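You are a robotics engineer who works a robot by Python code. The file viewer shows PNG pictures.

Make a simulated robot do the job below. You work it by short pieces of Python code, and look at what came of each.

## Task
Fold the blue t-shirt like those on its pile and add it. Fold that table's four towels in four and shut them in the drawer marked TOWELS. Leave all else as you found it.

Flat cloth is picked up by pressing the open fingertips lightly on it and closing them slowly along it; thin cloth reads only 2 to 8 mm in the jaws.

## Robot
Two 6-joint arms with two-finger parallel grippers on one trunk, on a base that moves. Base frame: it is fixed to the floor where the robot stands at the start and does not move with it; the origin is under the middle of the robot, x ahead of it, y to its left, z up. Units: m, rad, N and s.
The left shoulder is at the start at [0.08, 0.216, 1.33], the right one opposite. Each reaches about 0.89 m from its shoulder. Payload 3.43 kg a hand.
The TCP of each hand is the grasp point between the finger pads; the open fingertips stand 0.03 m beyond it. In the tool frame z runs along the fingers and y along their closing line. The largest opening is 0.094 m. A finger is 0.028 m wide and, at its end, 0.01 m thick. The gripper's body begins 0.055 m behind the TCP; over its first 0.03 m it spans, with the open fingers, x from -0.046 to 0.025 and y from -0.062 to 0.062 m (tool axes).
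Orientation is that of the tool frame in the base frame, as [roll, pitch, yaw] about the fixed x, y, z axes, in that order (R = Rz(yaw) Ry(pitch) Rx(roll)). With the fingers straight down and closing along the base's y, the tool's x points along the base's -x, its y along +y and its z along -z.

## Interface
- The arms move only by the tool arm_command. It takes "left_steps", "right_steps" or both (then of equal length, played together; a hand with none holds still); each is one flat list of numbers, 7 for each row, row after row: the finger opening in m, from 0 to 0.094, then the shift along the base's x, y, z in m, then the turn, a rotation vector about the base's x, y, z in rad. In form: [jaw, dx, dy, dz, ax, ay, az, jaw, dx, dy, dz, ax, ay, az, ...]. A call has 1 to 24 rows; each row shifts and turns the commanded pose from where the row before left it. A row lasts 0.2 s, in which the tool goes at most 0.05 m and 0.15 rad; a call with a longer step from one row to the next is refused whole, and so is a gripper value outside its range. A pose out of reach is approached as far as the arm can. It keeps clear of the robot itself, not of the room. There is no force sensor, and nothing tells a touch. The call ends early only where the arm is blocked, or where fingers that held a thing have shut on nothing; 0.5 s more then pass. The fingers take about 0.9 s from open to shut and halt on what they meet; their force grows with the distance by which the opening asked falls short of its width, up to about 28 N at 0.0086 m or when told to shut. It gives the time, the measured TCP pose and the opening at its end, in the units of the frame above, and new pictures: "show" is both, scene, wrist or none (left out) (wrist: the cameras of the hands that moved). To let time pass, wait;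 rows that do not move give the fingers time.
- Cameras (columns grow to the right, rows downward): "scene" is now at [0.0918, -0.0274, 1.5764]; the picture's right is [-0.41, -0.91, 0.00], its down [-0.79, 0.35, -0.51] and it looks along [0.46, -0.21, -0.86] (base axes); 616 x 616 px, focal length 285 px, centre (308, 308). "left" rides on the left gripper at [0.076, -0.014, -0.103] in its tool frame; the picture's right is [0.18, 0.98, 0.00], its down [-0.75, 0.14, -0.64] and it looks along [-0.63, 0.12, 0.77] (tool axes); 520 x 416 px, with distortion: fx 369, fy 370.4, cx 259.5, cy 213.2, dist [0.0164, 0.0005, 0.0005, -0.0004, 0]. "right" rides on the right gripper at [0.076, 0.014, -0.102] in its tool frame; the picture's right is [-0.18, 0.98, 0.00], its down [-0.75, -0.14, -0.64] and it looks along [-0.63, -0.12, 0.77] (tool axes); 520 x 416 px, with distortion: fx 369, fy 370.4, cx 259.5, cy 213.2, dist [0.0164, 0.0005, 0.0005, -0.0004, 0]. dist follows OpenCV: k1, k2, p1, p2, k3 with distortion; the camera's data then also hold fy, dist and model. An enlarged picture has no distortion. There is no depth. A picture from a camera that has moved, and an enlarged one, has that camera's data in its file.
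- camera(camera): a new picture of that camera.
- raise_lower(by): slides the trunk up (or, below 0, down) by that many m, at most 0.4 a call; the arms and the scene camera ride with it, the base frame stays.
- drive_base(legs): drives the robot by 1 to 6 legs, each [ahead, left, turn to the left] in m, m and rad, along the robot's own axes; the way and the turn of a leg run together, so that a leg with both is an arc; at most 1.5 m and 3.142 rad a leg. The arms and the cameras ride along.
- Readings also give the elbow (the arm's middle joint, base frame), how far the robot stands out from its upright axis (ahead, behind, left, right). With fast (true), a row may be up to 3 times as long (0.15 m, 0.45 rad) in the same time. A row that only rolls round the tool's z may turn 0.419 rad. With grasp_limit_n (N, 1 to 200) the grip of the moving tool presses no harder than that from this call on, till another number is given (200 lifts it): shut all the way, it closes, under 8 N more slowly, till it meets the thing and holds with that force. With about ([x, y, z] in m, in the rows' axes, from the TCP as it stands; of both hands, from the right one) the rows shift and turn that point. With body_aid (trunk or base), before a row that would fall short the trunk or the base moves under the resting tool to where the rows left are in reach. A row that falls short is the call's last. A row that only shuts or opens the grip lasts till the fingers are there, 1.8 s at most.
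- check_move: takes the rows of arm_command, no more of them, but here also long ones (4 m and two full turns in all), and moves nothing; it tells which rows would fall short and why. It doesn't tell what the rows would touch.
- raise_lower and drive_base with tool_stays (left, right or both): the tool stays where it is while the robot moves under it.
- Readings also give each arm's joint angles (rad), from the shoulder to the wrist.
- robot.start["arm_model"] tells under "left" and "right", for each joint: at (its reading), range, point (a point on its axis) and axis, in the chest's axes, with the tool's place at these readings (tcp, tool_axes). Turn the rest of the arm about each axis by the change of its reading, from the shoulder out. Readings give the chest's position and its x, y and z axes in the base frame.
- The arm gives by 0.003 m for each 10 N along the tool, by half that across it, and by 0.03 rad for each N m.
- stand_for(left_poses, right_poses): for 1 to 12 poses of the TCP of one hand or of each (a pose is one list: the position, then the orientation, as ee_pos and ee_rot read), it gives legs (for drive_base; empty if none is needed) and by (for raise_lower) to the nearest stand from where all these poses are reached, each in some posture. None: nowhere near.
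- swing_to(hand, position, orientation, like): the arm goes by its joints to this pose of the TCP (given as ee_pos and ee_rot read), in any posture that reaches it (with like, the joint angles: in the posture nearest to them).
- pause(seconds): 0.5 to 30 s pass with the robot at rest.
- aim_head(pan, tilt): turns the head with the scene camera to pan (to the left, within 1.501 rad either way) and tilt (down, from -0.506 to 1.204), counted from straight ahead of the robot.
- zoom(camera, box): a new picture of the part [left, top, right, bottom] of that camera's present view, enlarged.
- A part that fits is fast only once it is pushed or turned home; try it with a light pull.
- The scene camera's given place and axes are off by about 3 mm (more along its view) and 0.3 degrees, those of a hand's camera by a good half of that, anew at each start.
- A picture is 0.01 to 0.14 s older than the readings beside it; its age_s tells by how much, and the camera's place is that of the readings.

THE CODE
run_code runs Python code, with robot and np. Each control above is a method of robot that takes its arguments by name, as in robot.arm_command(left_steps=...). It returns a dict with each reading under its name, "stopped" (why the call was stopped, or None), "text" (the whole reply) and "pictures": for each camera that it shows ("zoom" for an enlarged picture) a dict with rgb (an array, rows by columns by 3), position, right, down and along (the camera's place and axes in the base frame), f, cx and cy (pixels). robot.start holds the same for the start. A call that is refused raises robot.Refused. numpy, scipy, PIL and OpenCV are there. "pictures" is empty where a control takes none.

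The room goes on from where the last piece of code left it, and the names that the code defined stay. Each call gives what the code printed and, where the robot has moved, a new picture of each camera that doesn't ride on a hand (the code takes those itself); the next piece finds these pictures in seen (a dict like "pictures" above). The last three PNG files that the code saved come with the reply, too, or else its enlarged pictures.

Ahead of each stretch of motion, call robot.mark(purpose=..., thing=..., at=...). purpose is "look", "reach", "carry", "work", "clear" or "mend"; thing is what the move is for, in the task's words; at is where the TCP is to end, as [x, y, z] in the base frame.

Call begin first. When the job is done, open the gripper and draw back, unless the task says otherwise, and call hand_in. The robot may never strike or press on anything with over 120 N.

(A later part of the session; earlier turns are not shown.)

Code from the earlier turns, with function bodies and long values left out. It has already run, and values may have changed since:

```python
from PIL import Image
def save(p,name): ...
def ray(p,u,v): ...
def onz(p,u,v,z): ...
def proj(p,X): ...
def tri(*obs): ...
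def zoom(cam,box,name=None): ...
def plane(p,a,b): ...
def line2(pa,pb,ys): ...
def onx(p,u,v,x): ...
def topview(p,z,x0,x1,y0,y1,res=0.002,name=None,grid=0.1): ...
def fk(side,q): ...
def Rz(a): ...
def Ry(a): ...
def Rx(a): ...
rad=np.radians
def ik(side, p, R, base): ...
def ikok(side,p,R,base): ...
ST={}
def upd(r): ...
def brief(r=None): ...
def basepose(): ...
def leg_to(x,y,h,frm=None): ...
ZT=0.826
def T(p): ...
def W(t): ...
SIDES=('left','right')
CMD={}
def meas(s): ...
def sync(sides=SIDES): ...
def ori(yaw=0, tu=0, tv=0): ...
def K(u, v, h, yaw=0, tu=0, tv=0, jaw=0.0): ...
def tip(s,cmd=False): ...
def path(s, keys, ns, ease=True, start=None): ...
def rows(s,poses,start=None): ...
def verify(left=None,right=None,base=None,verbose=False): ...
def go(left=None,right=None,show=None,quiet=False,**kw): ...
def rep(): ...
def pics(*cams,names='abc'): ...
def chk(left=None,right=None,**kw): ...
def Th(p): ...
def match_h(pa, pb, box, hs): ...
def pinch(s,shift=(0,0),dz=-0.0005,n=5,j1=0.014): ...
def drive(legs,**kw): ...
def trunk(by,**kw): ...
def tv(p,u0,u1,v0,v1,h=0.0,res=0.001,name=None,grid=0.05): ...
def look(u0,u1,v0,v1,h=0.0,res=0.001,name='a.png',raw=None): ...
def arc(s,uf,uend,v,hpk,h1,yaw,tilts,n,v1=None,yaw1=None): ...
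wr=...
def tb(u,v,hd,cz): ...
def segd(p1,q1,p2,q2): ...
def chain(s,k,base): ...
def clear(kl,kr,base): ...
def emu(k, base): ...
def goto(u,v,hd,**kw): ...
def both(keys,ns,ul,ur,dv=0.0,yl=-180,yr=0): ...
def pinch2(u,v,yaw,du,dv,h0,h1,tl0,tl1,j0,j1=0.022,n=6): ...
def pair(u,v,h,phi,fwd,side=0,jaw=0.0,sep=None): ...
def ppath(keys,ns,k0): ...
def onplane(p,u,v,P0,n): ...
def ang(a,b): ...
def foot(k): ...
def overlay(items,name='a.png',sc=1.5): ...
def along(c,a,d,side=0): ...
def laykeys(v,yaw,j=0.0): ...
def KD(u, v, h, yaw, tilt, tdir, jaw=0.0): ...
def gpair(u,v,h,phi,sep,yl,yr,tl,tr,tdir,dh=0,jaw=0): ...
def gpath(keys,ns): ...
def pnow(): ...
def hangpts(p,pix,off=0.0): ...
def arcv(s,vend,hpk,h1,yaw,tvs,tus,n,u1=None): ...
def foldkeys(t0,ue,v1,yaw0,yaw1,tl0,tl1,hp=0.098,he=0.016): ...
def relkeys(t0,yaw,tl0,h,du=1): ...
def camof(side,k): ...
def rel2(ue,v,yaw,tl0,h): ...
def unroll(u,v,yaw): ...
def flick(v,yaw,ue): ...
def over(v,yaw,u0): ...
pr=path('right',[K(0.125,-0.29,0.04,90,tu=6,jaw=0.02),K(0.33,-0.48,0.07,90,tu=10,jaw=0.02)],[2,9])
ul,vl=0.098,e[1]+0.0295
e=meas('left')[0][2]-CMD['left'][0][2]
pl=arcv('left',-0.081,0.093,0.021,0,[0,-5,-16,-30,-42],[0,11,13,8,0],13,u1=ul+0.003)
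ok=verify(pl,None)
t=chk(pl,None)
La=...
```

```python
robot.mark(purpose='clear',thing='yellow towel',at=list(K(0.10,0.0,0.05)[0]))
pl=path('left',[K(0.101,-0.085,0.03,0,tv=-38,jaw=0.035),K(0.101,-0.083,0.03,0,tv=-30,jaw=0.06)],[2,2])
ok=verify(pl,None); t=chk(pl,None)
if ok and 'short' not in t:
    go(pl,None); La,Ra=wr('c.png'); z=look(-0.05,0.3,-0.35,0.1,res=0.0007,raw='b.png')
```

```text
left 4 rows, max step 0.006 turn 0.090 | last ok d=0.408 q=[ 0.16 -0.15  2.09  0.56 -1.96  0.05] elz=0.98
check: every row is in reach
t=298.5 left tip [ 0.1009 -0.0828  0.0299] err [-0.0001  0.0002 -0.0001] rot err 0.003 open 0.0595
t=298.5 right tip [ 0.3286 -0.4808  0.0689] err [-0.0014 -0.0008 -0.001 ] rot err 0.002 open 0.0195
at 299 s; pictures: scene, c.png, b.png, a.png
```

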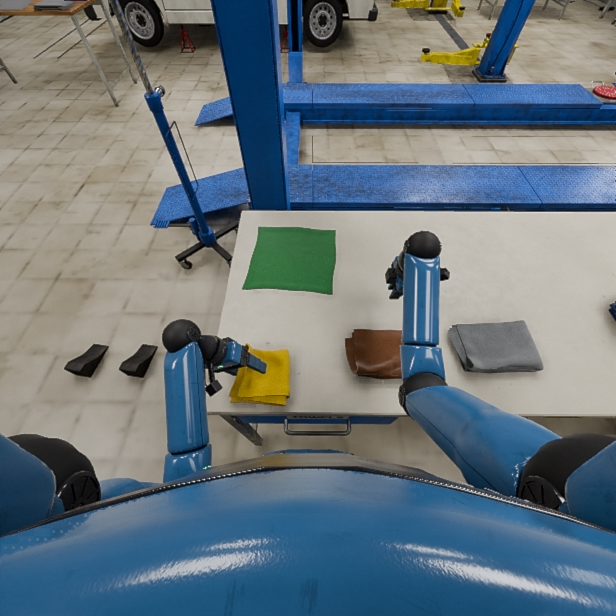

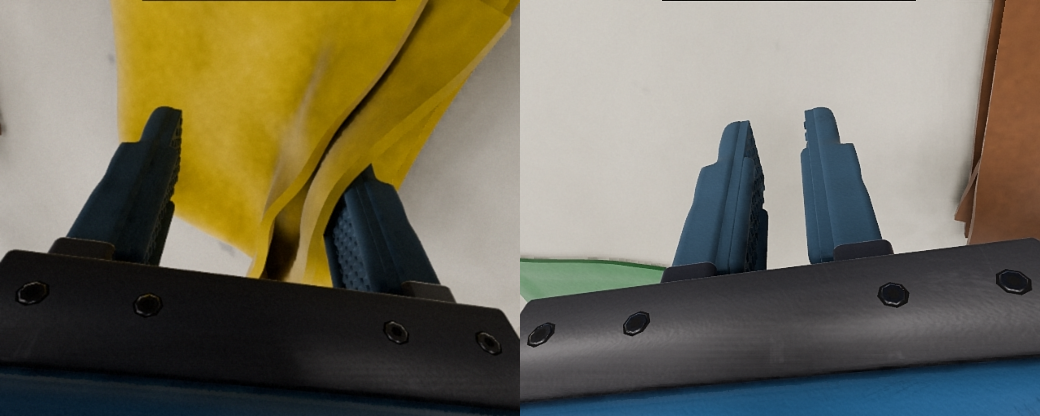

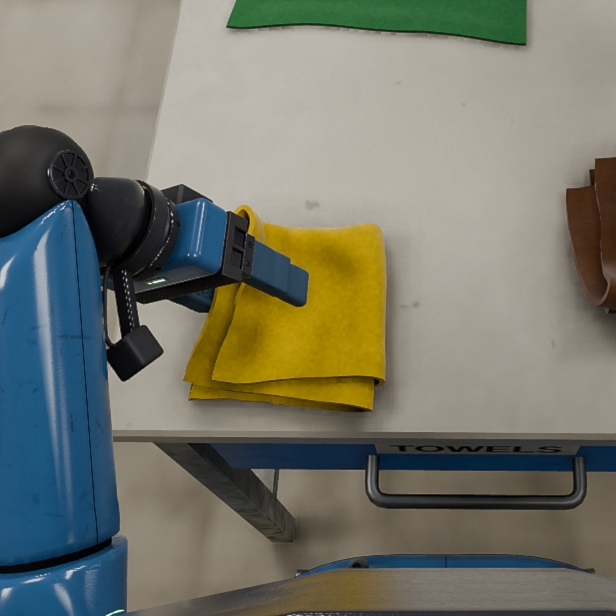

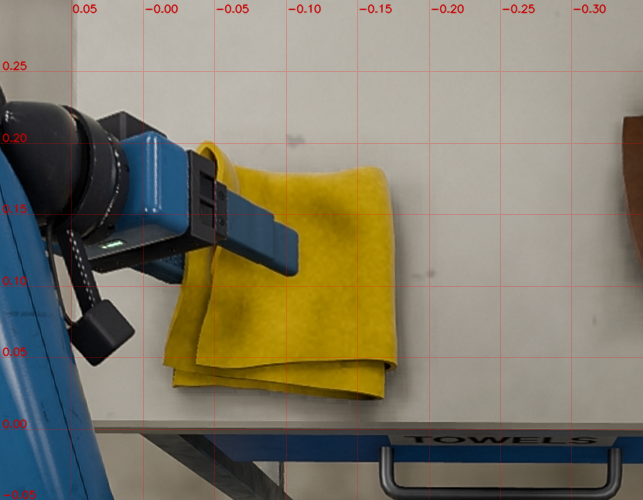

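```python
st=tb(-0.203,-0.268,0,1.3447)
tl=K(0.428,-0.04,0.035,-90,jaw=0.016); tr=K(0.405,-0.278,0.035,90,jaw=0.016)
print(ikok('left',*K(0.475,-0.03,-0.003,-90)[:2],st),ikok('right',*K(0.475,-0.29,-0.003,90)[:2],st))
pl=path('left',[K(0.101,-0.035,0.032,0,tv=-28,jaw=0.06),K(0.115,-0.0,0.06,-8,tv=-20,tu=6,jaw=0.05),emu(tl,st)],[3,2,11])
pr=[CMD['right']]*6+path('right',[emu(tr,st)],[10])
ok=verify(pl,pr); t=chk(pl,pr); print(min(clear(x,y,basepose()) for x,y in zip(pl,pr)))
if ok and 'short' not in t:
    go(pl[:5],pr[:5],quiet=True)
    robot.mark(purpose='reach',thing='green towel',at=list(K(0.428,-0.04,0)[0]))
    go(pl[5:],pr[5:]); goto(-0.205,-0.268,0); rep(); La,Ra=wr('c.png'); z=look(-0.05,0.75,-0.6,0.1,raw='b.png')
```

```text
ok d=0.664 q=[ 0.04  0.8   0.7   0.   -1.5  -1.61] elz=1.12 FAR 0.691
left 16 rows, max step 0.035 turn 0.140 | last ok d=0.605 q=[ 0.02  0.59  1.19  0.   -1.78 -1.59] elz=1.07
     (1, "BAD['wrist'] d=0.409 q=[ 0.23 -0.14  2.08  0.55 -2.01 -0.01] elz=0.98")
     (2, "BAD['wrist'] d=0.410 q=[ 0.28 -0.13  2.08  0.53 -2.04 -0.05] elz=0.98")
     (3, "BAD['wrist'] d=0.397 q=[ 0.31 -0.12  2.13  0.48 -2.06 -0.15] elz=0.98")
     (4, "BAD['wrist'] d=0.380 q=[ 0.32 -0.1   2.19  0.43 -2.07 -0.26] elz=0.98")
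     (5, "BAD['wrist'] d=0.387 q=[ 0.29 -0.07  2.16  0.39 -2.08 -0.37] elz=0.98")
     (6, "BAD['wrist'] d=0.400 q=[ 0.26 -0.02  2.11  0.36 -2.1  -0.49] elz=0.98")
     (7, "BAD['wrist'] d=0.415 q=[ 0.22  0.04  2.06  0.32 -2.11 -0.61] elz=0.98")
     (8, "BAD['wrist'] d=0.433 q=[ 0.19  0.1   1.99  0.28 -2.11 -0.73] elz=0.99")
     (9, "BAD['wrist'] d=0.452 q=[ 0.16  0.16  1.92  0.24 -2.11 -0.86] elz=0.99")
     (10, "BAD['wrist'] d=0.474 q=[ 0.13  0.22  1.83  0.19 -2.08 -0.99] elz=1.00")
     (11, "BAD['wrist'] d=0.499 q=[ 0.1   0.29  1.73  0.15 -2.05 -1.13] elz=1.01")
     (12, "BAD['wrist'] d=0.526 q=[ 0.07  0.36  1.61  0.1  -2.   -1.26] elz=1.02")
right 16 rows, max step 0.027 turn 0.019 | last ok d=0.619 q=[-0.37  0.65  1.1  -0.   -1.74  1.2 ] elz=1.08
check: left hand would fall short: row 3, 4, 5, 6, 7, 8, 9, 11 (row 3: joint 5 at its end (1 is at the shoulder); short by 0.01 m and 0.0 rad; another posture of the arm reaches the last pose; with body_aid the robot looks for a place from which the rows are in reach)
0.23749935432736924
at 299 s; pictures: scene
```

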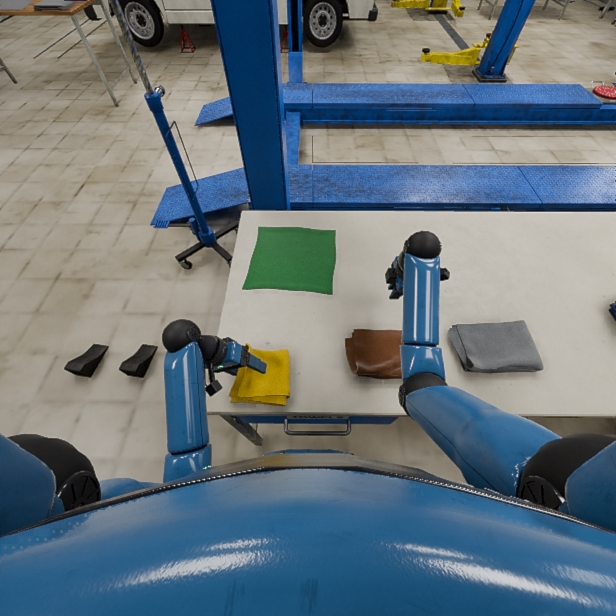

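```python
st=tb(-0.203,-0.268,0,1.29)
tl=K(0.428,-0.04,0.035,-90,tu=2,jaw=0.016); tr=K(0.405,-0.278,0.035,90,tu=2,jaw=0.016)
print(ikok('left',*K(0.475,-0.03,-0.003,-90)[:2],st),ikok('right',*K(0.475,-0.29,-0.003,90)[:2],st))
pl=path('left',[K(0.101,-0.035,0.033,0,tv=-26,tu=5,jaw=0.06),K(0.115,-0.0,0.06,-8,tv=-18,tu=14,jaw=0.05),K(0.26,0.0,0.08,-55,tv=-7,tu=14,jaw=0.03),emu(tl,st)],[3,2,6,5])
pr=[CMD['right']]*6+path('right',[emu(tr,st)],[10])
ok=verify(pl,pr); t=chk(pl,pr); print(min(clear(x,y,basepose()) for x,y in zip(pl,pr)))
if ok and 'short' not in t:
    go(pl[:5],pr[:5],quiet=True)
    robot.mark(purpose='reach',thing='green towel',at=list(K(0.428,-0.04,0)[0]))
    go(pl[5:],pr[5:]); goto(-0.205,-0.268,0); trunk(-0.055); rep(); La,Ra=wr('c.png'); z=look(-0.05,0.75,-0.6,0.1,raw='b.png')
```

```text
ok d=0.642 q=[ 0.04  0.77  0.92  0.   -1.69 -1.61] elz=1.06 ok d=0.670 q=[-0.31  0.93  0.62  0.   -1.55  1.26] elz=1.10
left 16 rows, max step 0.031 turn 0.150 | last ok d=0.577 q=[ 0.02  0.6   1.35  0.   -1.92 -1.59] elz=1.07
right 16 rows, max step 0.027 turn 0.015 | last ok d=0.592 q=[-0.38  0.65  1.27  0.01 -1.88  1.2 ] elz=1.08
check: every row is in reach
0.2375680198460492
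t=303.0 left tip [0.3641 0.0006 0.0901] err [-0.0007 -0.001   0.0003] rot err 0.006 open 0.0176
t=303.0 right tip [ 0.3404 -0.2377  0.0885] err [-0.0015 -0.001  -0.0013] rot err 0.004 open 0.0166
t 304.8 stopped None base(table) [-0.2046 -0.2678  1.3447] head -0.000
t 306.0 stopped None chest z 1.2904
t=306.0 left tip [ 0.4237 -0.0387  0.0349] err [0. 0. 0.] rot err 0.000 open 0.0176
t=306.0 right tip [ 0.4005 -0.2779  0.0342] err [0. 0. 0.] rot err 0.000 open 0.0166
at 306 s; pictures: scene, c.png, b.png, a.png
```

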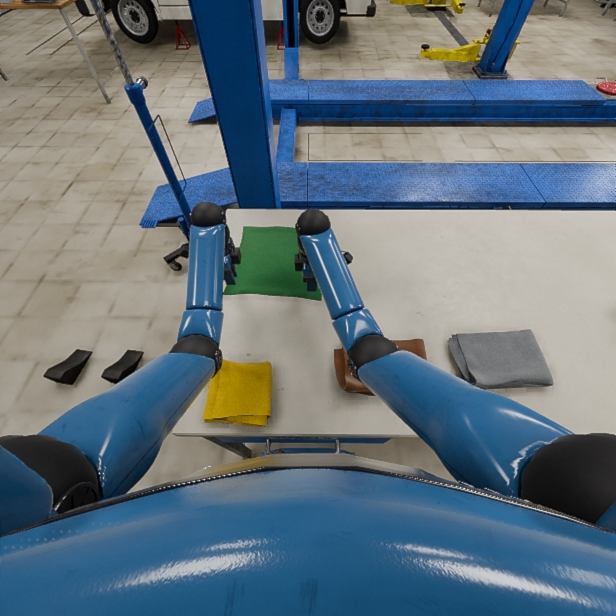

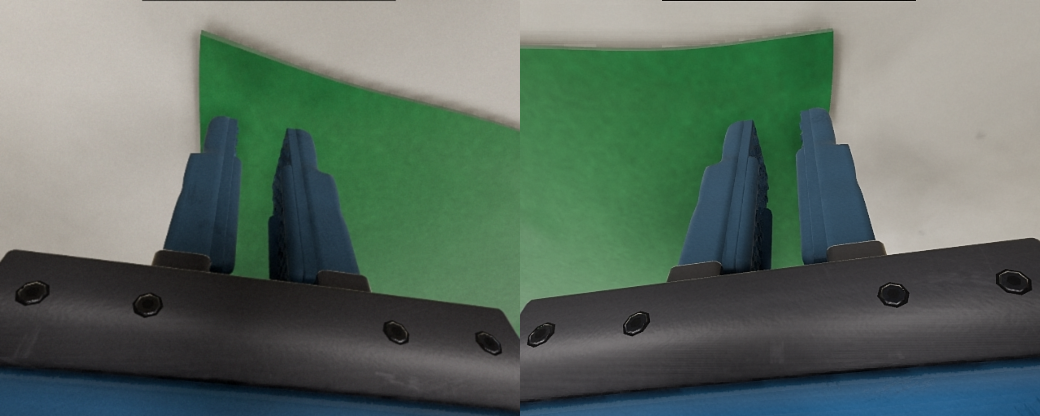

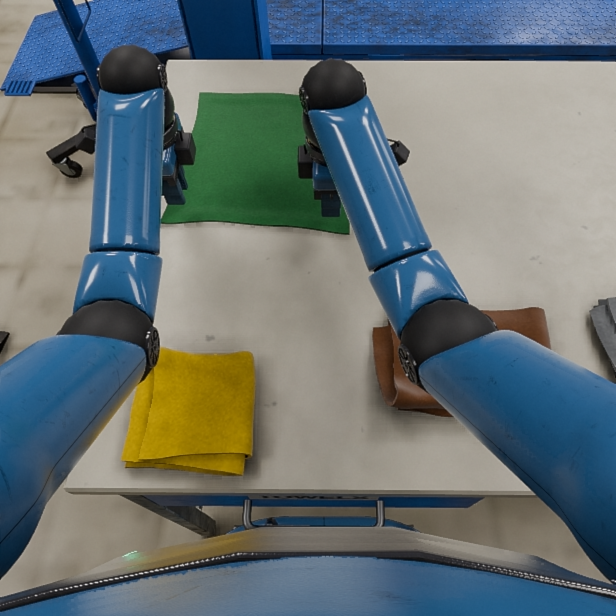

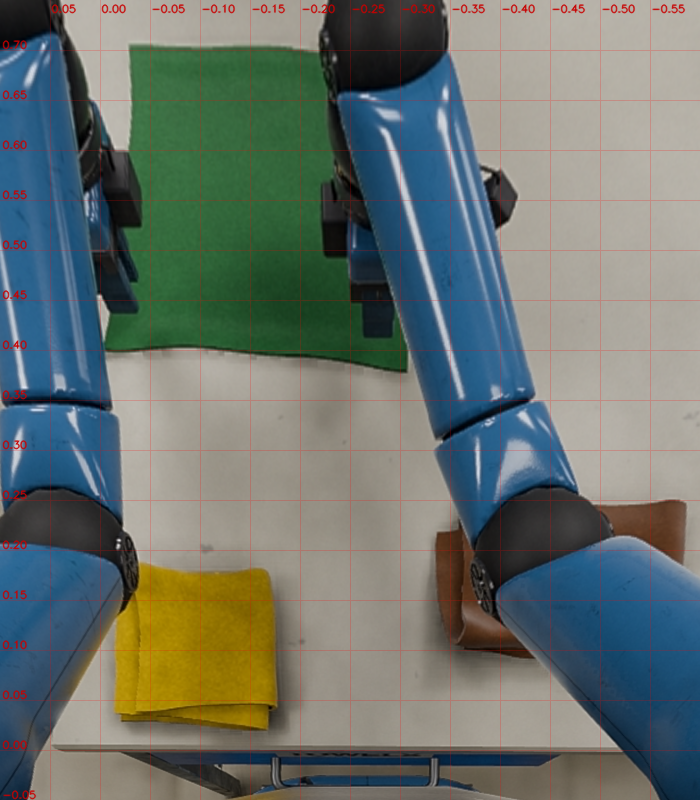

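```python
def slide(u0,u1,v0,v1,yaw,n=8,hc=-0.0028):
    out=[]; w=np.ones(n); w[0]=w[-1]=0.55
    for f in np.cumsum(w)/w.sum():
        tl=10*f**1.3; out.append(K(u0+(u1-u0)*f,v0+(v1-v0)*f,hc+0.0185*np.sin(rad(tl)),yaw,tu=tl,jaw=0.017))
    return out
pl=path('left',[K(0.425,-0.04,0.011,-90,jaw=0.017),K(0.425,-0.04,-0.0028,-90,jaw=0.017)],[2,2]); pr=path('right',[K(0.402,-0.278,0.011,90,jaw=0.017),K(0.402,-0.278,-0.0028,90,jaw=0.017)],[2,2])
ql=slide(0.425,0.235,-0.04,-0.042,-90); qr=slide(0.402,0.233,-0.278,-0.281,90)
ok=verify(pl+ql,pr+qr); t=chk(pl+ql,pr+qr)
if ok and 'short' not in t:
    go(pl,pr)
    e=[meas(s)[0][2]-CMD[s][0][2] for s in SIDES]; print(e)
    if min(e)>0.0005 and max(e)<0.0045:
        robot.mark(purpose='work',thing='green towel (draw it into reach)',at=list(ql[-1][0]))
        go(ql,qr); La,Ra=wr('c.png'); z=look(-0.05,0.75,-0.6,0.1,raw='b.png')
```

```text
left 12 rows, max step 0.028 turn 0.030 | last ok d=0.396 q=[ 0.03 -0.02  2.13  0.01 -1.93 -1.6 ] elz=0.93
right 12 rows, max step 0.025 turn 0.030 | last ok d=0.443 q=[-0.56  0.12  1.96  0.1  -1.93  1.05] elz=0.94
check: every row is in reach
t=307.5 left tip [ 0.4254 -0.0403 -0.0016] err [ 0.0004 -0.0004  0.0012] rot err 0.004 open 0.0147
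t=307.5 right tip [ 0.4024 -0.2778 -0.0014] err [0.0004 0.0002 0.0014] rot err 0.003 open 0.0166
[np.float64(0.0011999999999999789), np.float64(0.0014000000000001789)]
t=309.6 left tip [ 0.2352 -0.0425  0.0009] err [ 0.0002 -0.0006  0.0004] rot err 0.004 open 0.0166
t=309.6 right tip [ 0.2328 -0.2812  0.0005] err [-0.0002 -0.0002  0.    ] rot err 0.002 open 0.0166
at 310 s; pictures: scene, c.png, b.png, a.png
```

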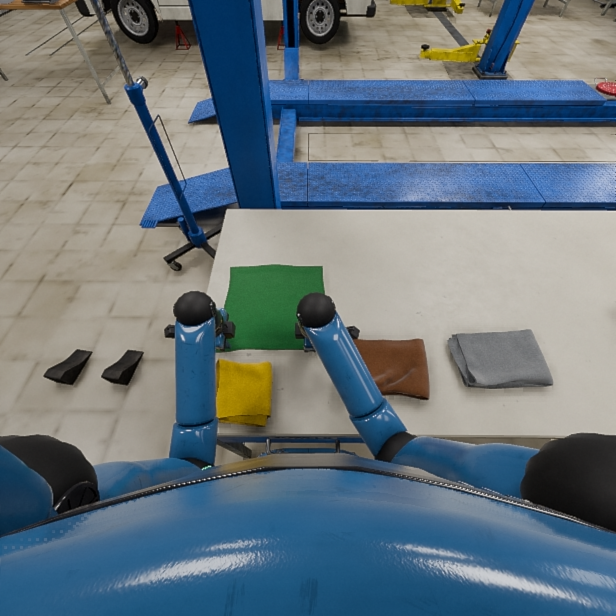

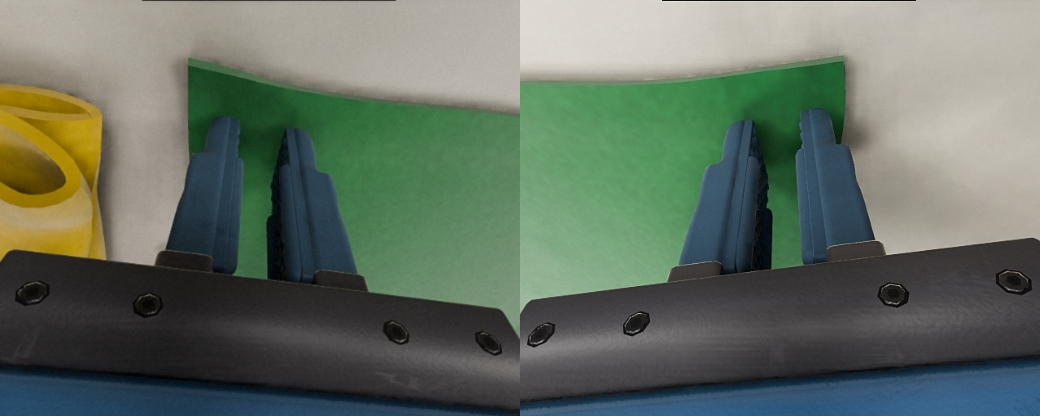

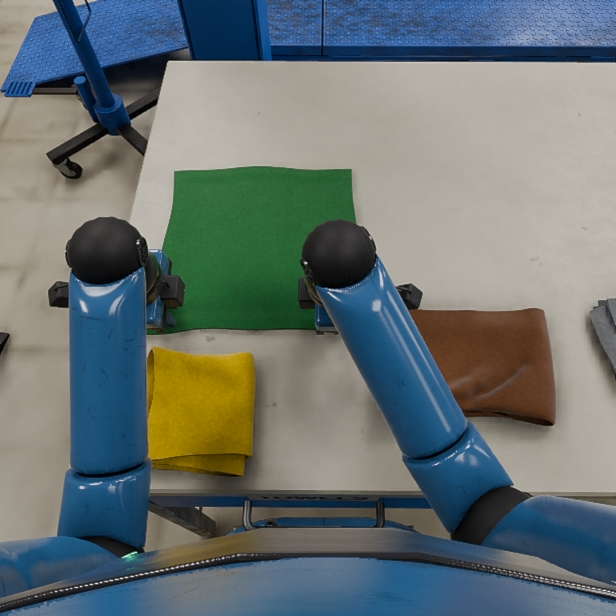

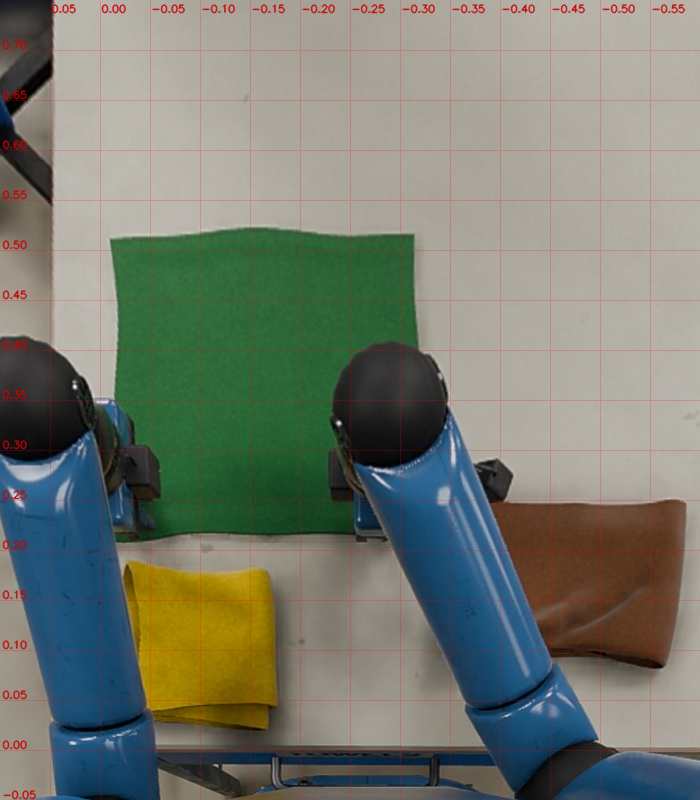

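```python
rep()
```

```text
t=309.6 left tip [ 0.2352 -0.0425  0.0009] err [ 0.0002 -0.0006  0.0004] rot err 0.004 open 0.0166
t=309.6 right tip [ 0.2328 -0.2812  0.0005] err [-0.0002 -0.0002  0.    ] rot err 0.002 open 0.0166
at 310 s; pictures: none, as the robot has not moved
```

```python
z=look(-0.05,0.6,-0.7,0.1,0.0,0.001,'a.png')
S,=pics('scene',names='b')
La,Ra=wr('c.png')
```

```text
at 310 s; pictures: a.png, b.png, c.png
```

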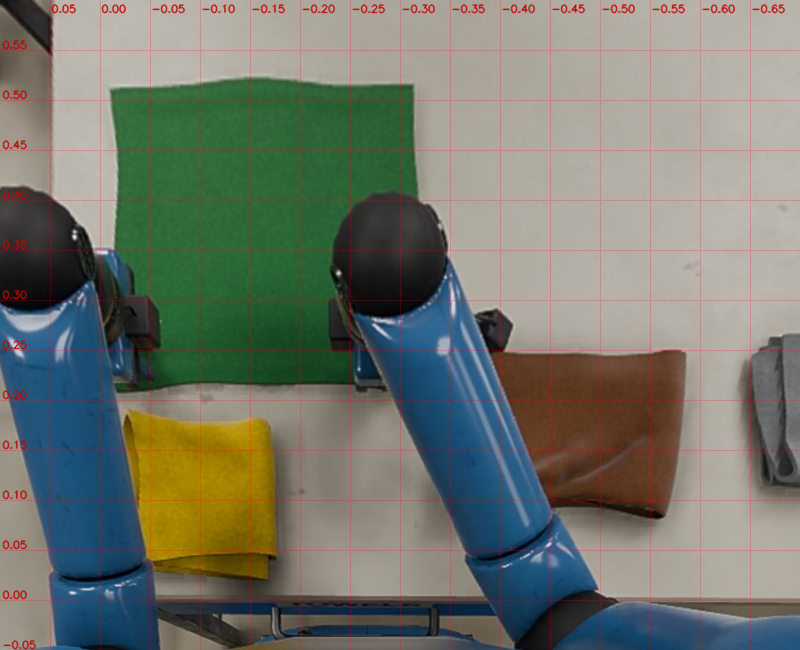

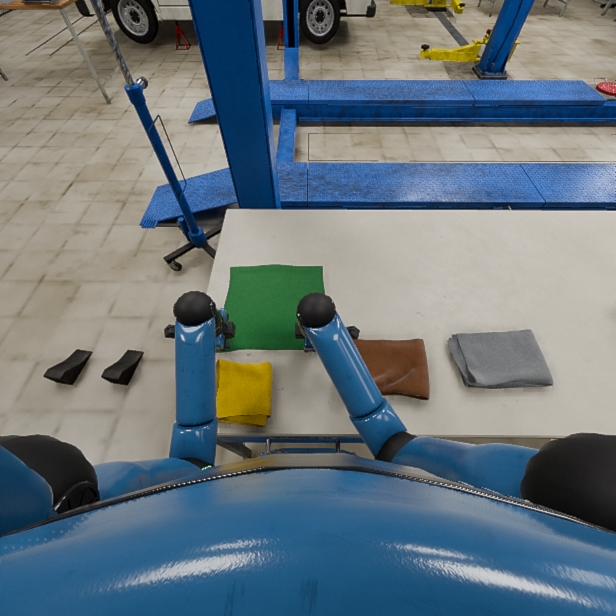

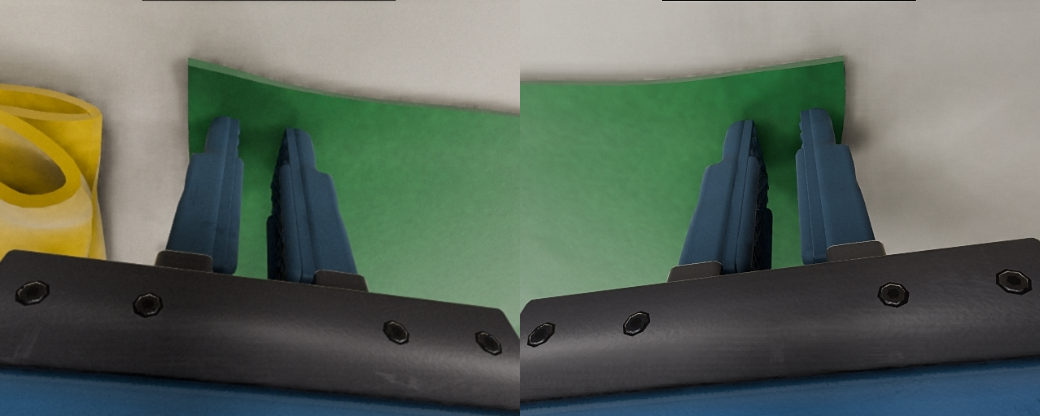

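```python
b0=basepose()
for tu in (0,2,4):
  for tvv in (0,4):
    k=K(0.486,-0.294,-0.003,90,tu=tu,tv=tvv); print(tu,tvv,ikok('right',k[0],k[1],b0))
k=K(0.482,-0.031,-0.003,-90); print(ikok('left',k[0],k[1],b0))
for h in (0.02,0.04):
    k=K(0.486,-0.294,h,90); print(h,ikok('right',k[0],k[1],b0))
pl=path('left',[K(0.25,-0.042,0.025,-90,tu=11,jaw=0.02),K(0.37,-0.036,0.045,-90,tu=7,jaw=0.03),K(0.482,-0.032,0.02,-90,jaw=0.03)],[2,3,4])
pr=path('right',[K(0.25,-0.282,0.025,90,tu=11,jaw=0.02),K(0.37,-0.288,0.045,90,tu=7,jaw=0.03),K(0.486,-0.294,0.02,90,jaw=0.03)],[2,3,4])
verify(pl,pr); t=chk(pl,pr)
for a in pl: print(np.round(T(a[0]+0.03*a[1][:,2])-[0,0,ZT],3))
```

```text
0 0 FAR 0.682
0 4 ok d=0.678 q=[-0.27  0.99  0.49 -0.07 -1.46  1.3 ] elz=1.12
2 0 ok d=0.674 q=[-0.3   0.96  0.55  0.01 -1.48  1.27] elz=1.11
2 4 ok d=0.670 q=[-0.28  0.93  0.62 -0.06 -1.49  1.3 ] elz=1.10
4 0 ok d=0.667 q=[-0.31  0.91  0.66  0.02 -1.5   1.26] elz=1.10
4 4 ok d=0.663 q=[-0.28  0.88  0.71 -0.05 -1.5   1.29] elz=1.09
ok d=0.652 q=[ 0.03  0.82  0.83  0.   -1.65 -1.6 ] elz=1.07
0.02 ok d=0.674 q=[-0.3   1.    0.55  0.   -1.55  1.27] elz=1.12
0.04 ok d=0.668 q=[-0.3   0.98  0.64  0.   -1.63  1.27] elz=1.12
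left 9 rows, max step 0.053 turn 0.034 | last ok d=0.644 q=[ 0.03  0.82  0.91  0.   -1.72 -1.6 ] elz=1.07
     (2, "BAD['wrist'] d=0.411 q=[ 0.03  0.12  2.08  0.01 -2.02 -1.6 ] elz=0.94")
     (3, "BAD['wrist'] d=0.458 q=[ 0.03  0.27  1.9   0.   -2.02 -1.6 ] elz=0.95")
right 9 rows, max step 0.053 turn 0.034 | last ok d=0.674 q=[-0.3   1.    0.55  0.   -1.55  1.27] elz=1.12
check: left hand would fall short: row 4 (row 4: joint 5 at its end (1 is at the shoulder); short by 0.053 m and 0.035 rad; another posture of the arm reaches the last pose; with body_aid the robot looks for a place from which the rows are in reach)
[ 0.237 -0.042  0.009]
[ 0.247 -0.042  0.022]
[ 0.272 -0.041  0.033]
[ 0.324 -0.038  0.041]
[ 0.372 -0.036  0.045]
[ 0.407 -0.034  0.043]
[ 0.44  -0.033  0.038]
[ 0.468 -0.032  0.028]
[ 0.482 -0.032  0.02 ]
at 310 s; pictures: scene
```

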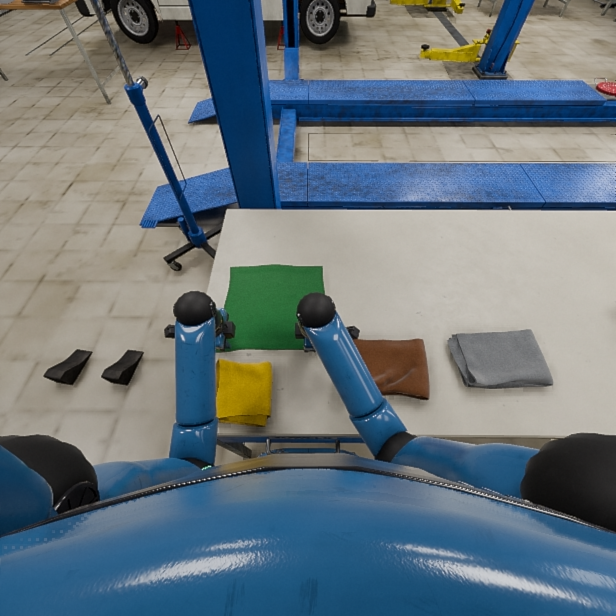

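```python
pl=path('left',[K(0.255,-0.042,0.022,-90,tu=13,jaw=0.02),K(0.37,-0.036,0.036,-90,tu=10,jaw=0.03),K(0.482,-0.033,0.018,-90,jaw=0.03)],[2,4,4])
pr=path('right',[K(0.255,-0.282,0.022,90,tu=13,jaw=0.02),K(0.37,-0.288,0.036,90,tu=10,tv=2,jaw=0.03),K(0.486,-0.292,0.018,90,tu=1,tv=5,jaw=0.03)],[2,4,4])
ok=verify(pl,pr); t=chk(pl,pr)
k=K(0.486,-0.292,-0.003,90,tu=1,tv=5); print(ikok('right',k[0],k[1],b0))
if ok and 'short' not in t:
    robot.mark(purpose='reach',thing='green towel, far corners',at=[float(x) for x in pl[-1][0]])
    go(pl,pr)
    La,Ra=wr('c.png')
    overlay([(La,[K(0.482,-0.033,-0.002,-90,jaw=0.03)]),(Ra,[K(0.486,-0.292,-0.002,90,tu=1,tv=5,jaw=0.03)])],'a.png')
```

```text
left 10 rows, max step 0.037 turn 0.048 | last ok d=0.645 q=[ 0.03  0.82  0.9   0.   -1.72 -1.6 ] elz=1.07
right 10 rows, max step 0.037 turn 0.045 | last ok d=0.667 q=[-0.27  0.93  0.67 -0.08 -1.56  1.3 ] elz=1.10
check: every row is in reach
ok d=0.674 q=[-0.27  0.95  0.56 -0.08 -1.48  1.31] elz=1.11
t=312.6 left tip [ 0.4828 -0.0337  0.0172] err [ 0.0008 -0.0007 -0.0008] rot err 0.002 open 0.0307
t=312.6 right tip [ 0.4862 -0.2925  0.0164] err [ 0.0002 -0.0004 -0.0016] rot err 0.004 open 0.0307
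at 313 s; pictures: scene, c.png, a.png
```

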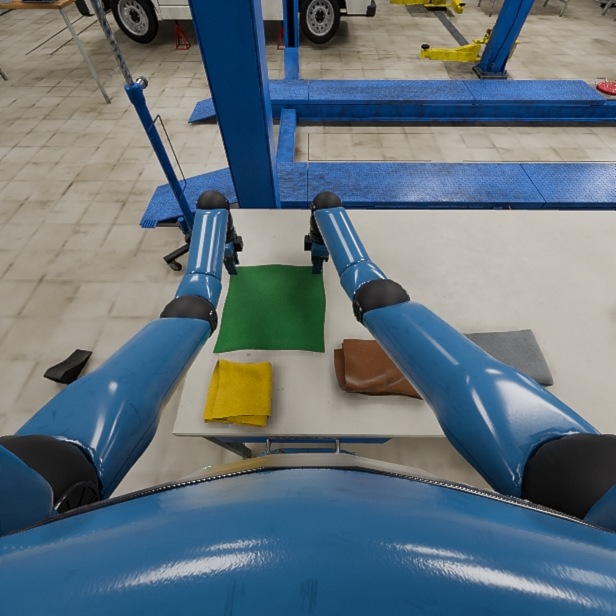

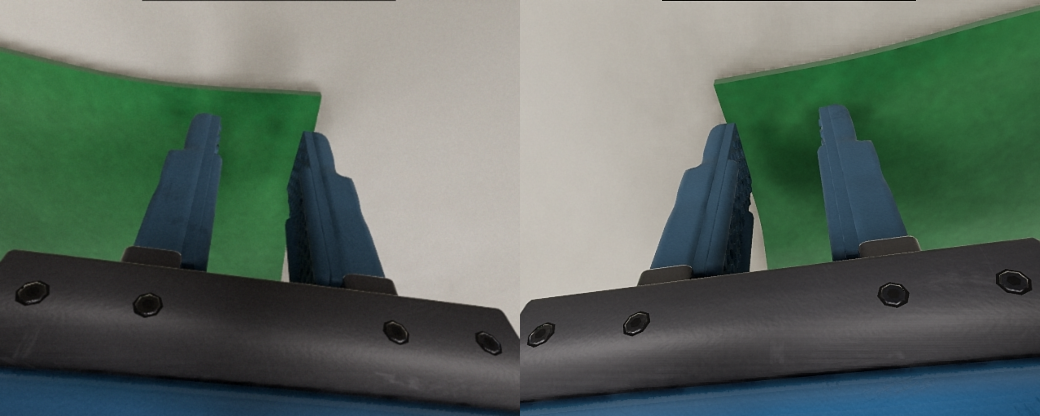

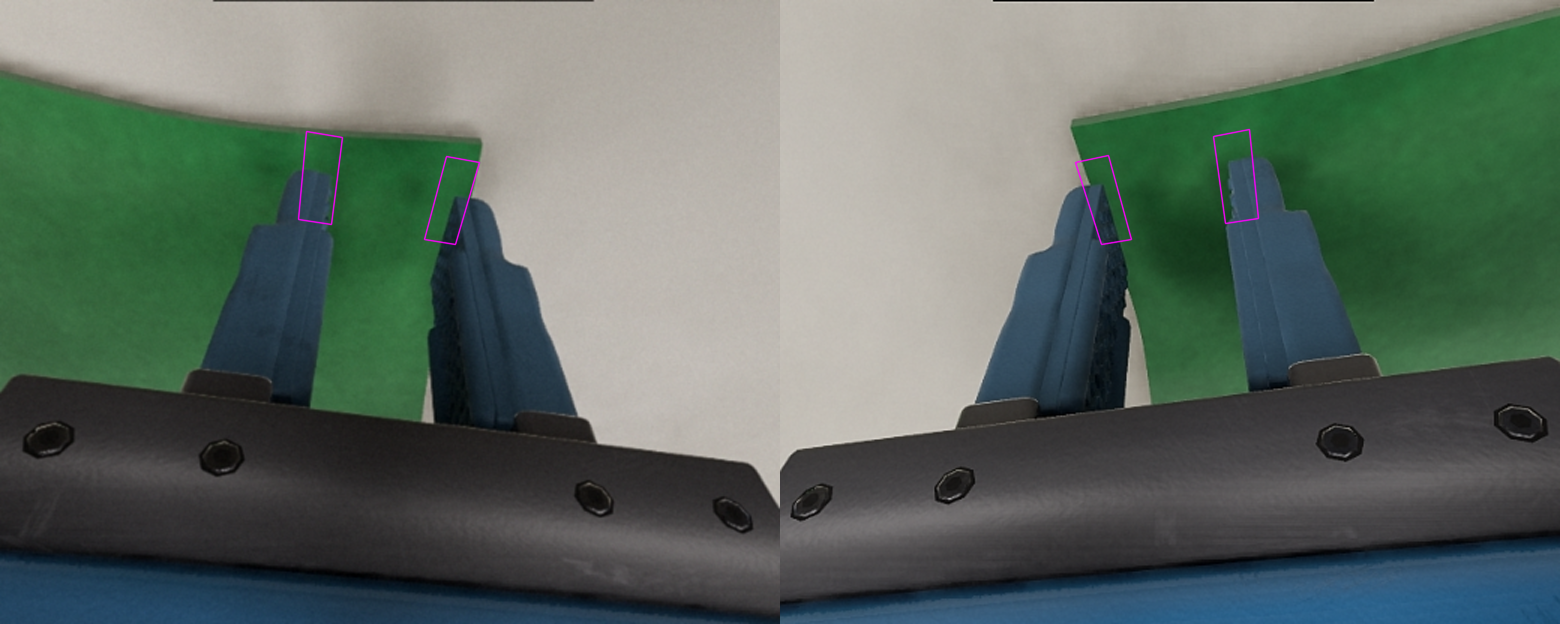

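```python
cl=Th(onz(La,321,95,ZT-0.0015)); cr=Th(onz(Ra,194.5,84,ZT-0.0015)); print(cl,cr)
print(Th(onz(La,313,131,ZT-0.0015)),Th(onz(Ra,207,122,ZT-0.0015)))
z=look(0.0,0.6,-0.45,0.1,0.0,0.001,'a.png')
```

```text
[ 0.5058 -0.0133 -0.0015] [ 0.5082 -0.3168 -0.0015]
[ 0.507  -0.0299 -0.0015] [ 0.5082 -0.2991 -0.0015]
at 313 s; pictures: a.png
```

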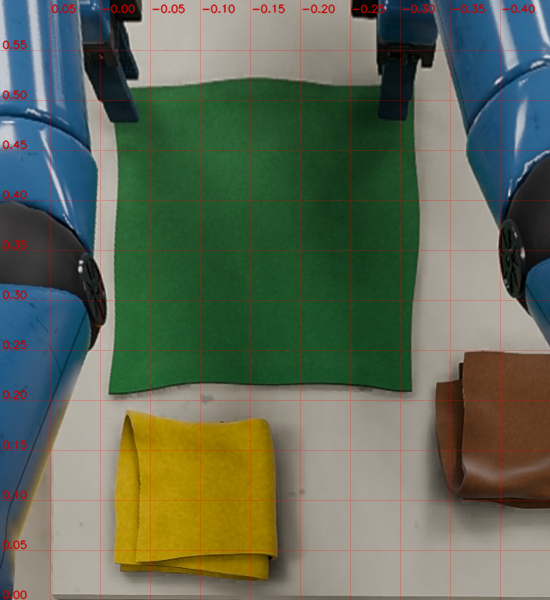

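```python
print(CMD['left'][2],CMD['right'][2])
dl=path('left',[K(0.4815,-0.036,-0.0033,-90,jaw=0.03)],[3],ease=False)
dr=path('right',[K(0.4835,-0.295,-0.0018,90,tu=1,tv=5,jaw=0.03)],[3],ease=False)
pl=dl+pinch2(0.4815,-0.036,-90,-0.012,0,-0.0036,-0.0038,(0,0),(0,0),0.03,j1=0.014,n=4)
pr=dr+pinch2(0.4835,-0.295,90,-0.012,0,-0.0021,-0.0023,(1,5),(1,5),0.03,j1=0.014,n=4)
ok=verify(pl,pr); t=chk(pl,pr)
if ok and 'short' not in t:
    robot.mark(purpose='reach',thing='green towel, far corners',at=[float(x) for x in pl[-1][0]])
    go(pl,pr)
    La,Ra=wr('c.png')
```

```text
0.03 0.03
left 10 rows, max step 0.007 turn 0.000 | last ok d=0.640 q=[ 0.03  0.76  0.94  0.   -1.7  -1.6 ] elz=1.05
right 10 rows, max step 0.007 turn 0.000 | last ok d=0.659 q=[-0.27  0.86  0.76 -0.08 -1.57  1.3 ] elz=1.08
check: every row is in reach
t=315.1 left tip [ 0.4708 -0.038  -0.0018] err [ 0.0012 -0.002   0.002 ] rot err 0.004 open 0.0
t=315.1 right tip [ 0.4724 -0.2959 -0.0008] err [ 0.0007 -0.0008  0.0015] rot err 0.007 open 0.0
at 315 s; pictures: scene, c.png
```

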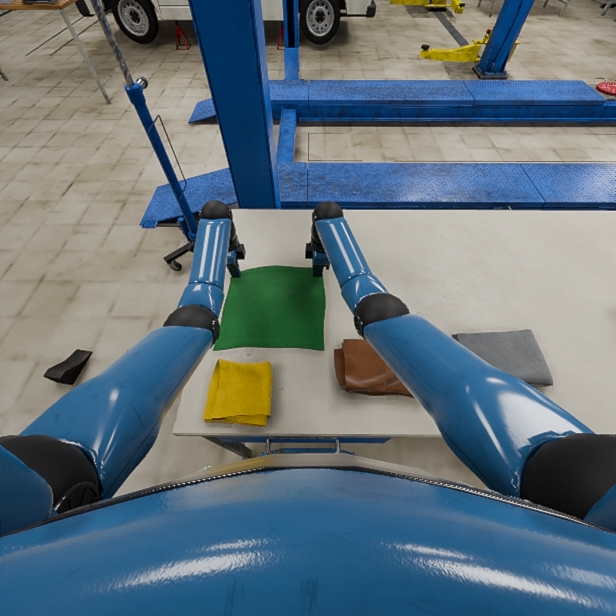

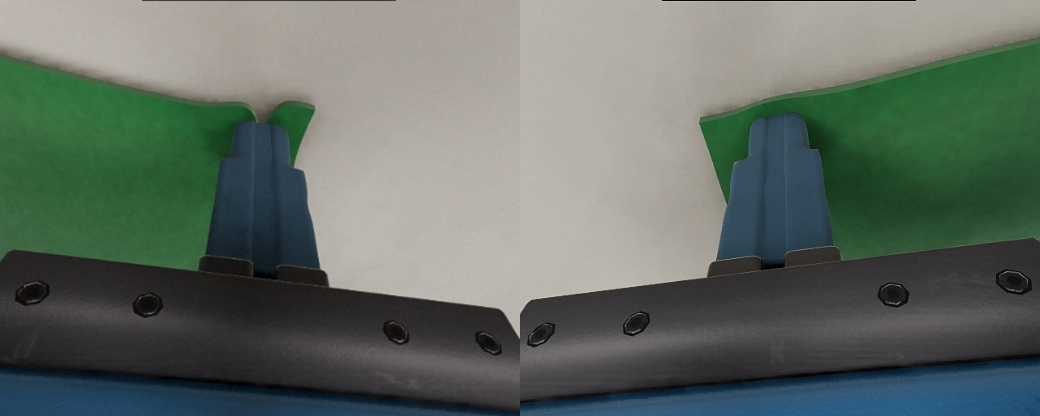

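```python
a=zoom('left',[180,60,340,188]); b=zoom('right',[170,60,330,188])
Image.fromarray(np.hstack([a['rgb'],b['rgb']])).save('c.png')
z=look(0.15,0.6,-0.4,0.05,0.0,0.0006,'a.png',raw='b.png')
print(ST['left_opening'],ST['right_opening'])
```

```text
0.0 0.0
at 315 s; pictures: c.png, b.png, a.png
```

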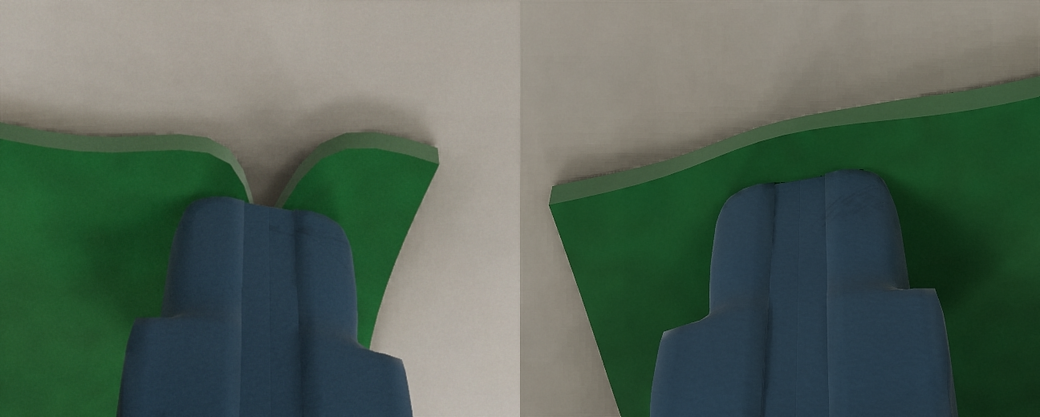

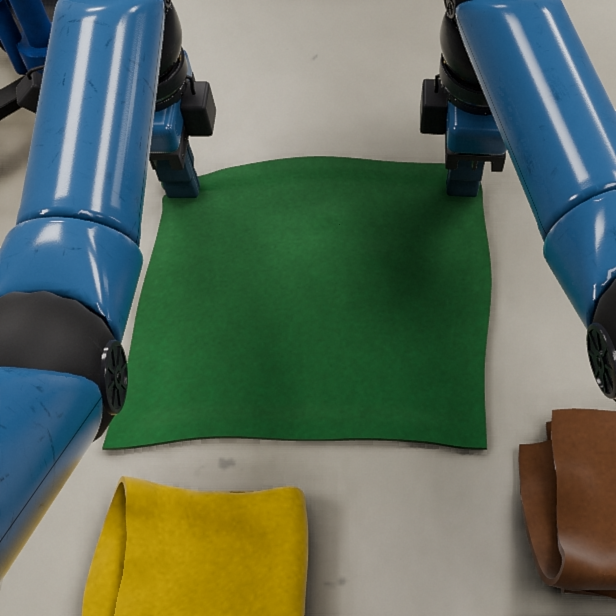

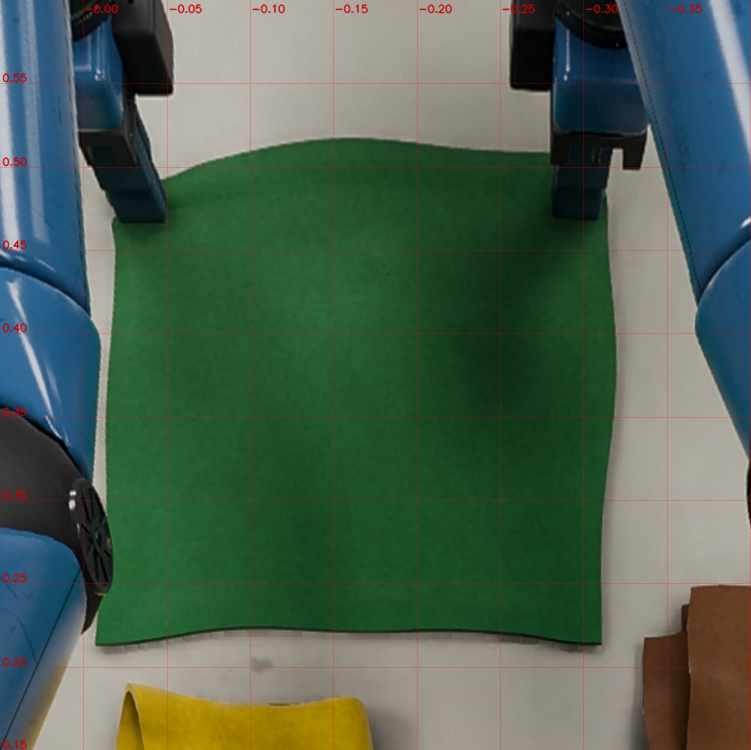

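```python
cr=Th(onz(Ra,180,123,ZT-0.0015)); print(cr, Th(onz(Ra,206,203,ZT-0.0015)))
for tu,tvv in((0,0),(0,2),(1,0),(0,3)):
    k=K(0.469,-0.294,-0.004,90,tu=tu,tv=tvv); print(tu,tvv,ikok('right',k[0],k[1],b0))
```

```text
[ 0.5001 -0.3135 -0.0015] [ 0.5025 -0.2706 -0.0015]
0 0 ok d=0.667 q=[-0.31  0.9   0.66  0.   -1.57  1.26] elz=1.10
0 2 ok d=0.665 q=[-0.29  0.89  0.69 -0.03 -1.57  1.28] elz=1.09
1 0 ok d=0.663 q=[-0.31  0.88  0.71  0.01 -1.57  1.26] elz=1.09
0 3 ok d=0.664 q=[-0.29  0.88  0.71 -0.05 -1.57  1.28] elz=1.09
at 315 s; pictures: none, as the robot has not moved
```

```python
pr=[K(0.4715,-0.295,0.003,90,tu=0.7,tv=3.5,jaw=0.0),K(0.471,-0.294,0.007,90,tu=0.3,tv=1.5,jaw=0.02),K(0.470,-0.2935,0.007,90,jaw=0.038),K(0.470,-0.2935,0.006,90,jaw=0.038),K(0.470,-0.2935,0.004,90,jaw=0.038)]
pl=path('left',[K(0.468,-0.037,0.010,-90,tu=1,jaw=0)],[4])
ok=verify(pl,pr); t=chk(pl,pr)
if ok and 'short' not in t:
    robot.mark(purpose='mend',thing='green towel, far right corner',at=[float(x) for x in pr[-1][0]])
    go(pl,pr)
    La,Ra=wr('c.png')
    overlay([(La,[]),(Ra,[K(0.470,-0.2935,-0.002,90,jaw=0.038)])],'a.png')
```

```text
left 4 rows, max step 0.005 turn 0.006 | last ok d=0.631 q=[ 0.02  0.74  1.01  0.   -1.74 -1.59] elz=1.05
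right 5 rows, max step 0.005 turn 0.036 | last ok d=0.666 q=[-0.31  0.91  0.68  0.   -1.59  1.26] elz=1.10
check: every row is in reach
t=316.3 left tip [ 0.469 -0.038  0.009] err [ 0.001 -0.001 -0.001] rot err 0.000 open 0.0
t=316.3 right tip [ 0.4708 -0.2948  0.0029] err [ 0.0008 -0.0012 -0.0011] rot err 0.005 open 0.0381
at 316 s; pictures: scene, c.png, a.png
```

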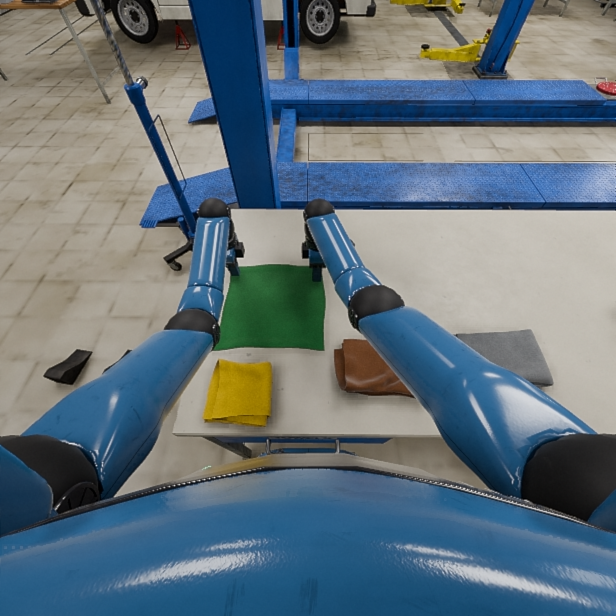

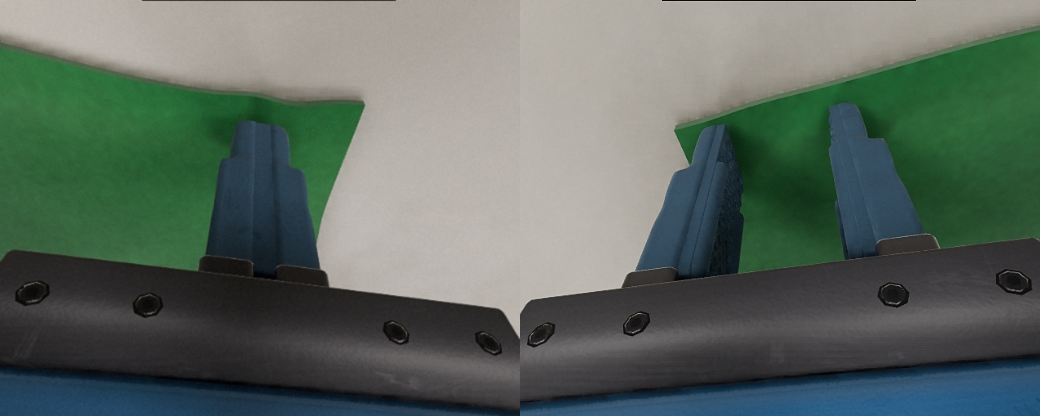

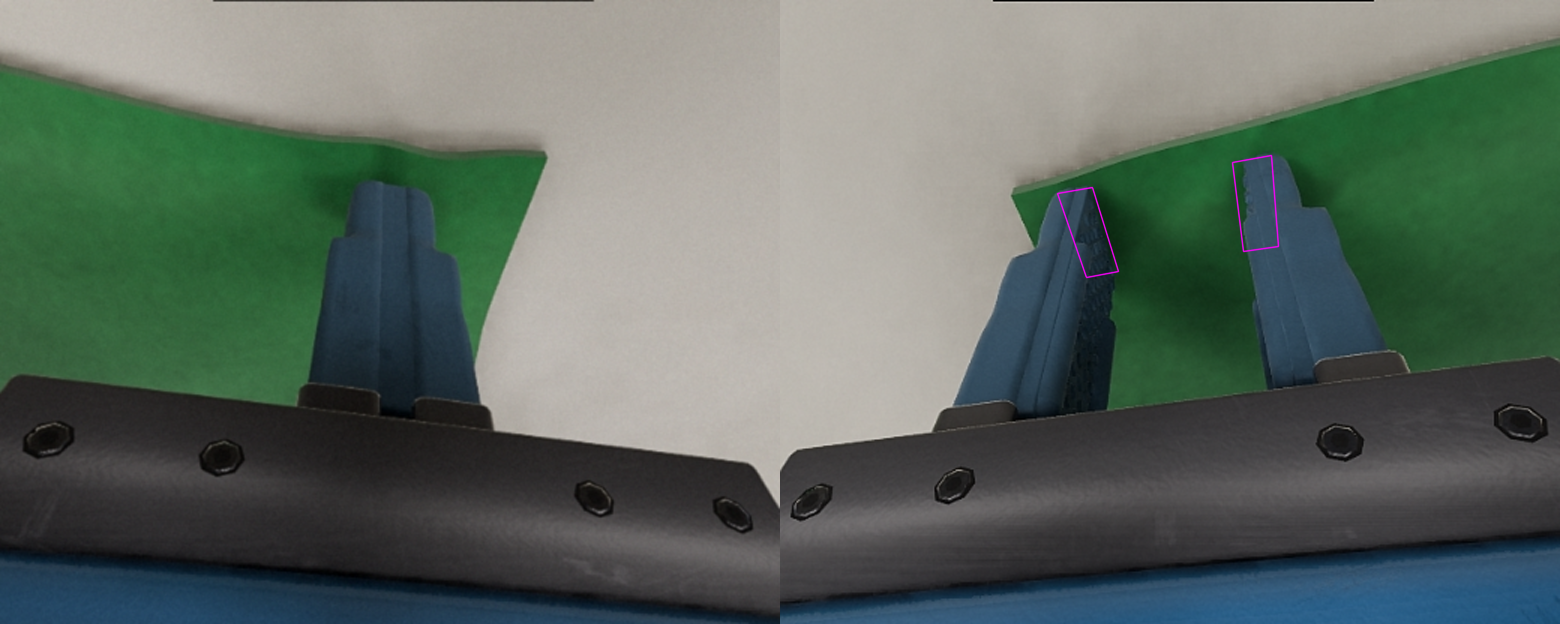

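```python
cl=Th(onz(La,364,103,ZT-0.0015)); cr=Th(onz(Ra,155,129,ZT-0.0015)); print(cl,cr)
print(Th(onz(La,345,160,ZT-0.0015)),Th(onz(La,200,93,ZT-0.0015)),Th(onz(Ra,169,163,ZT-0.0015)),Th(onz(Ra,330,78,ZT-0.0015)))
for u in(0.474,0.477,0.48):
    k=K(u,-0.294,-0.004,90); print(u,ikok('right',k[0],k[1],b0))
```

```text
[ 0.5085 -0.0149 -0.0015] [ 0.5105 -0.3099 -0.0015]
[ 0.5098 -0.042  -0.0015] [ 0.4427 -0.0223 -0.0015] [ 0.5105 -0.2936 -0.0015] [ 0.4393 -0.3172 -0.0015]
0.474 ok d=0.671 q=[-0.3   0.94  0.6   0.   -1.54  1.27] elz=1.11
0.477 ok d=0.674 q=[-0.3   0.96  0.56 -0.   -1.51  1.27] elz=1.11
0.48 ok d=0.677 q=[-0.3   0.98  0.5  -0.   -1.49  1.27] elz=1.12
at 316 s; pictures: none, as the robot has not moved
```

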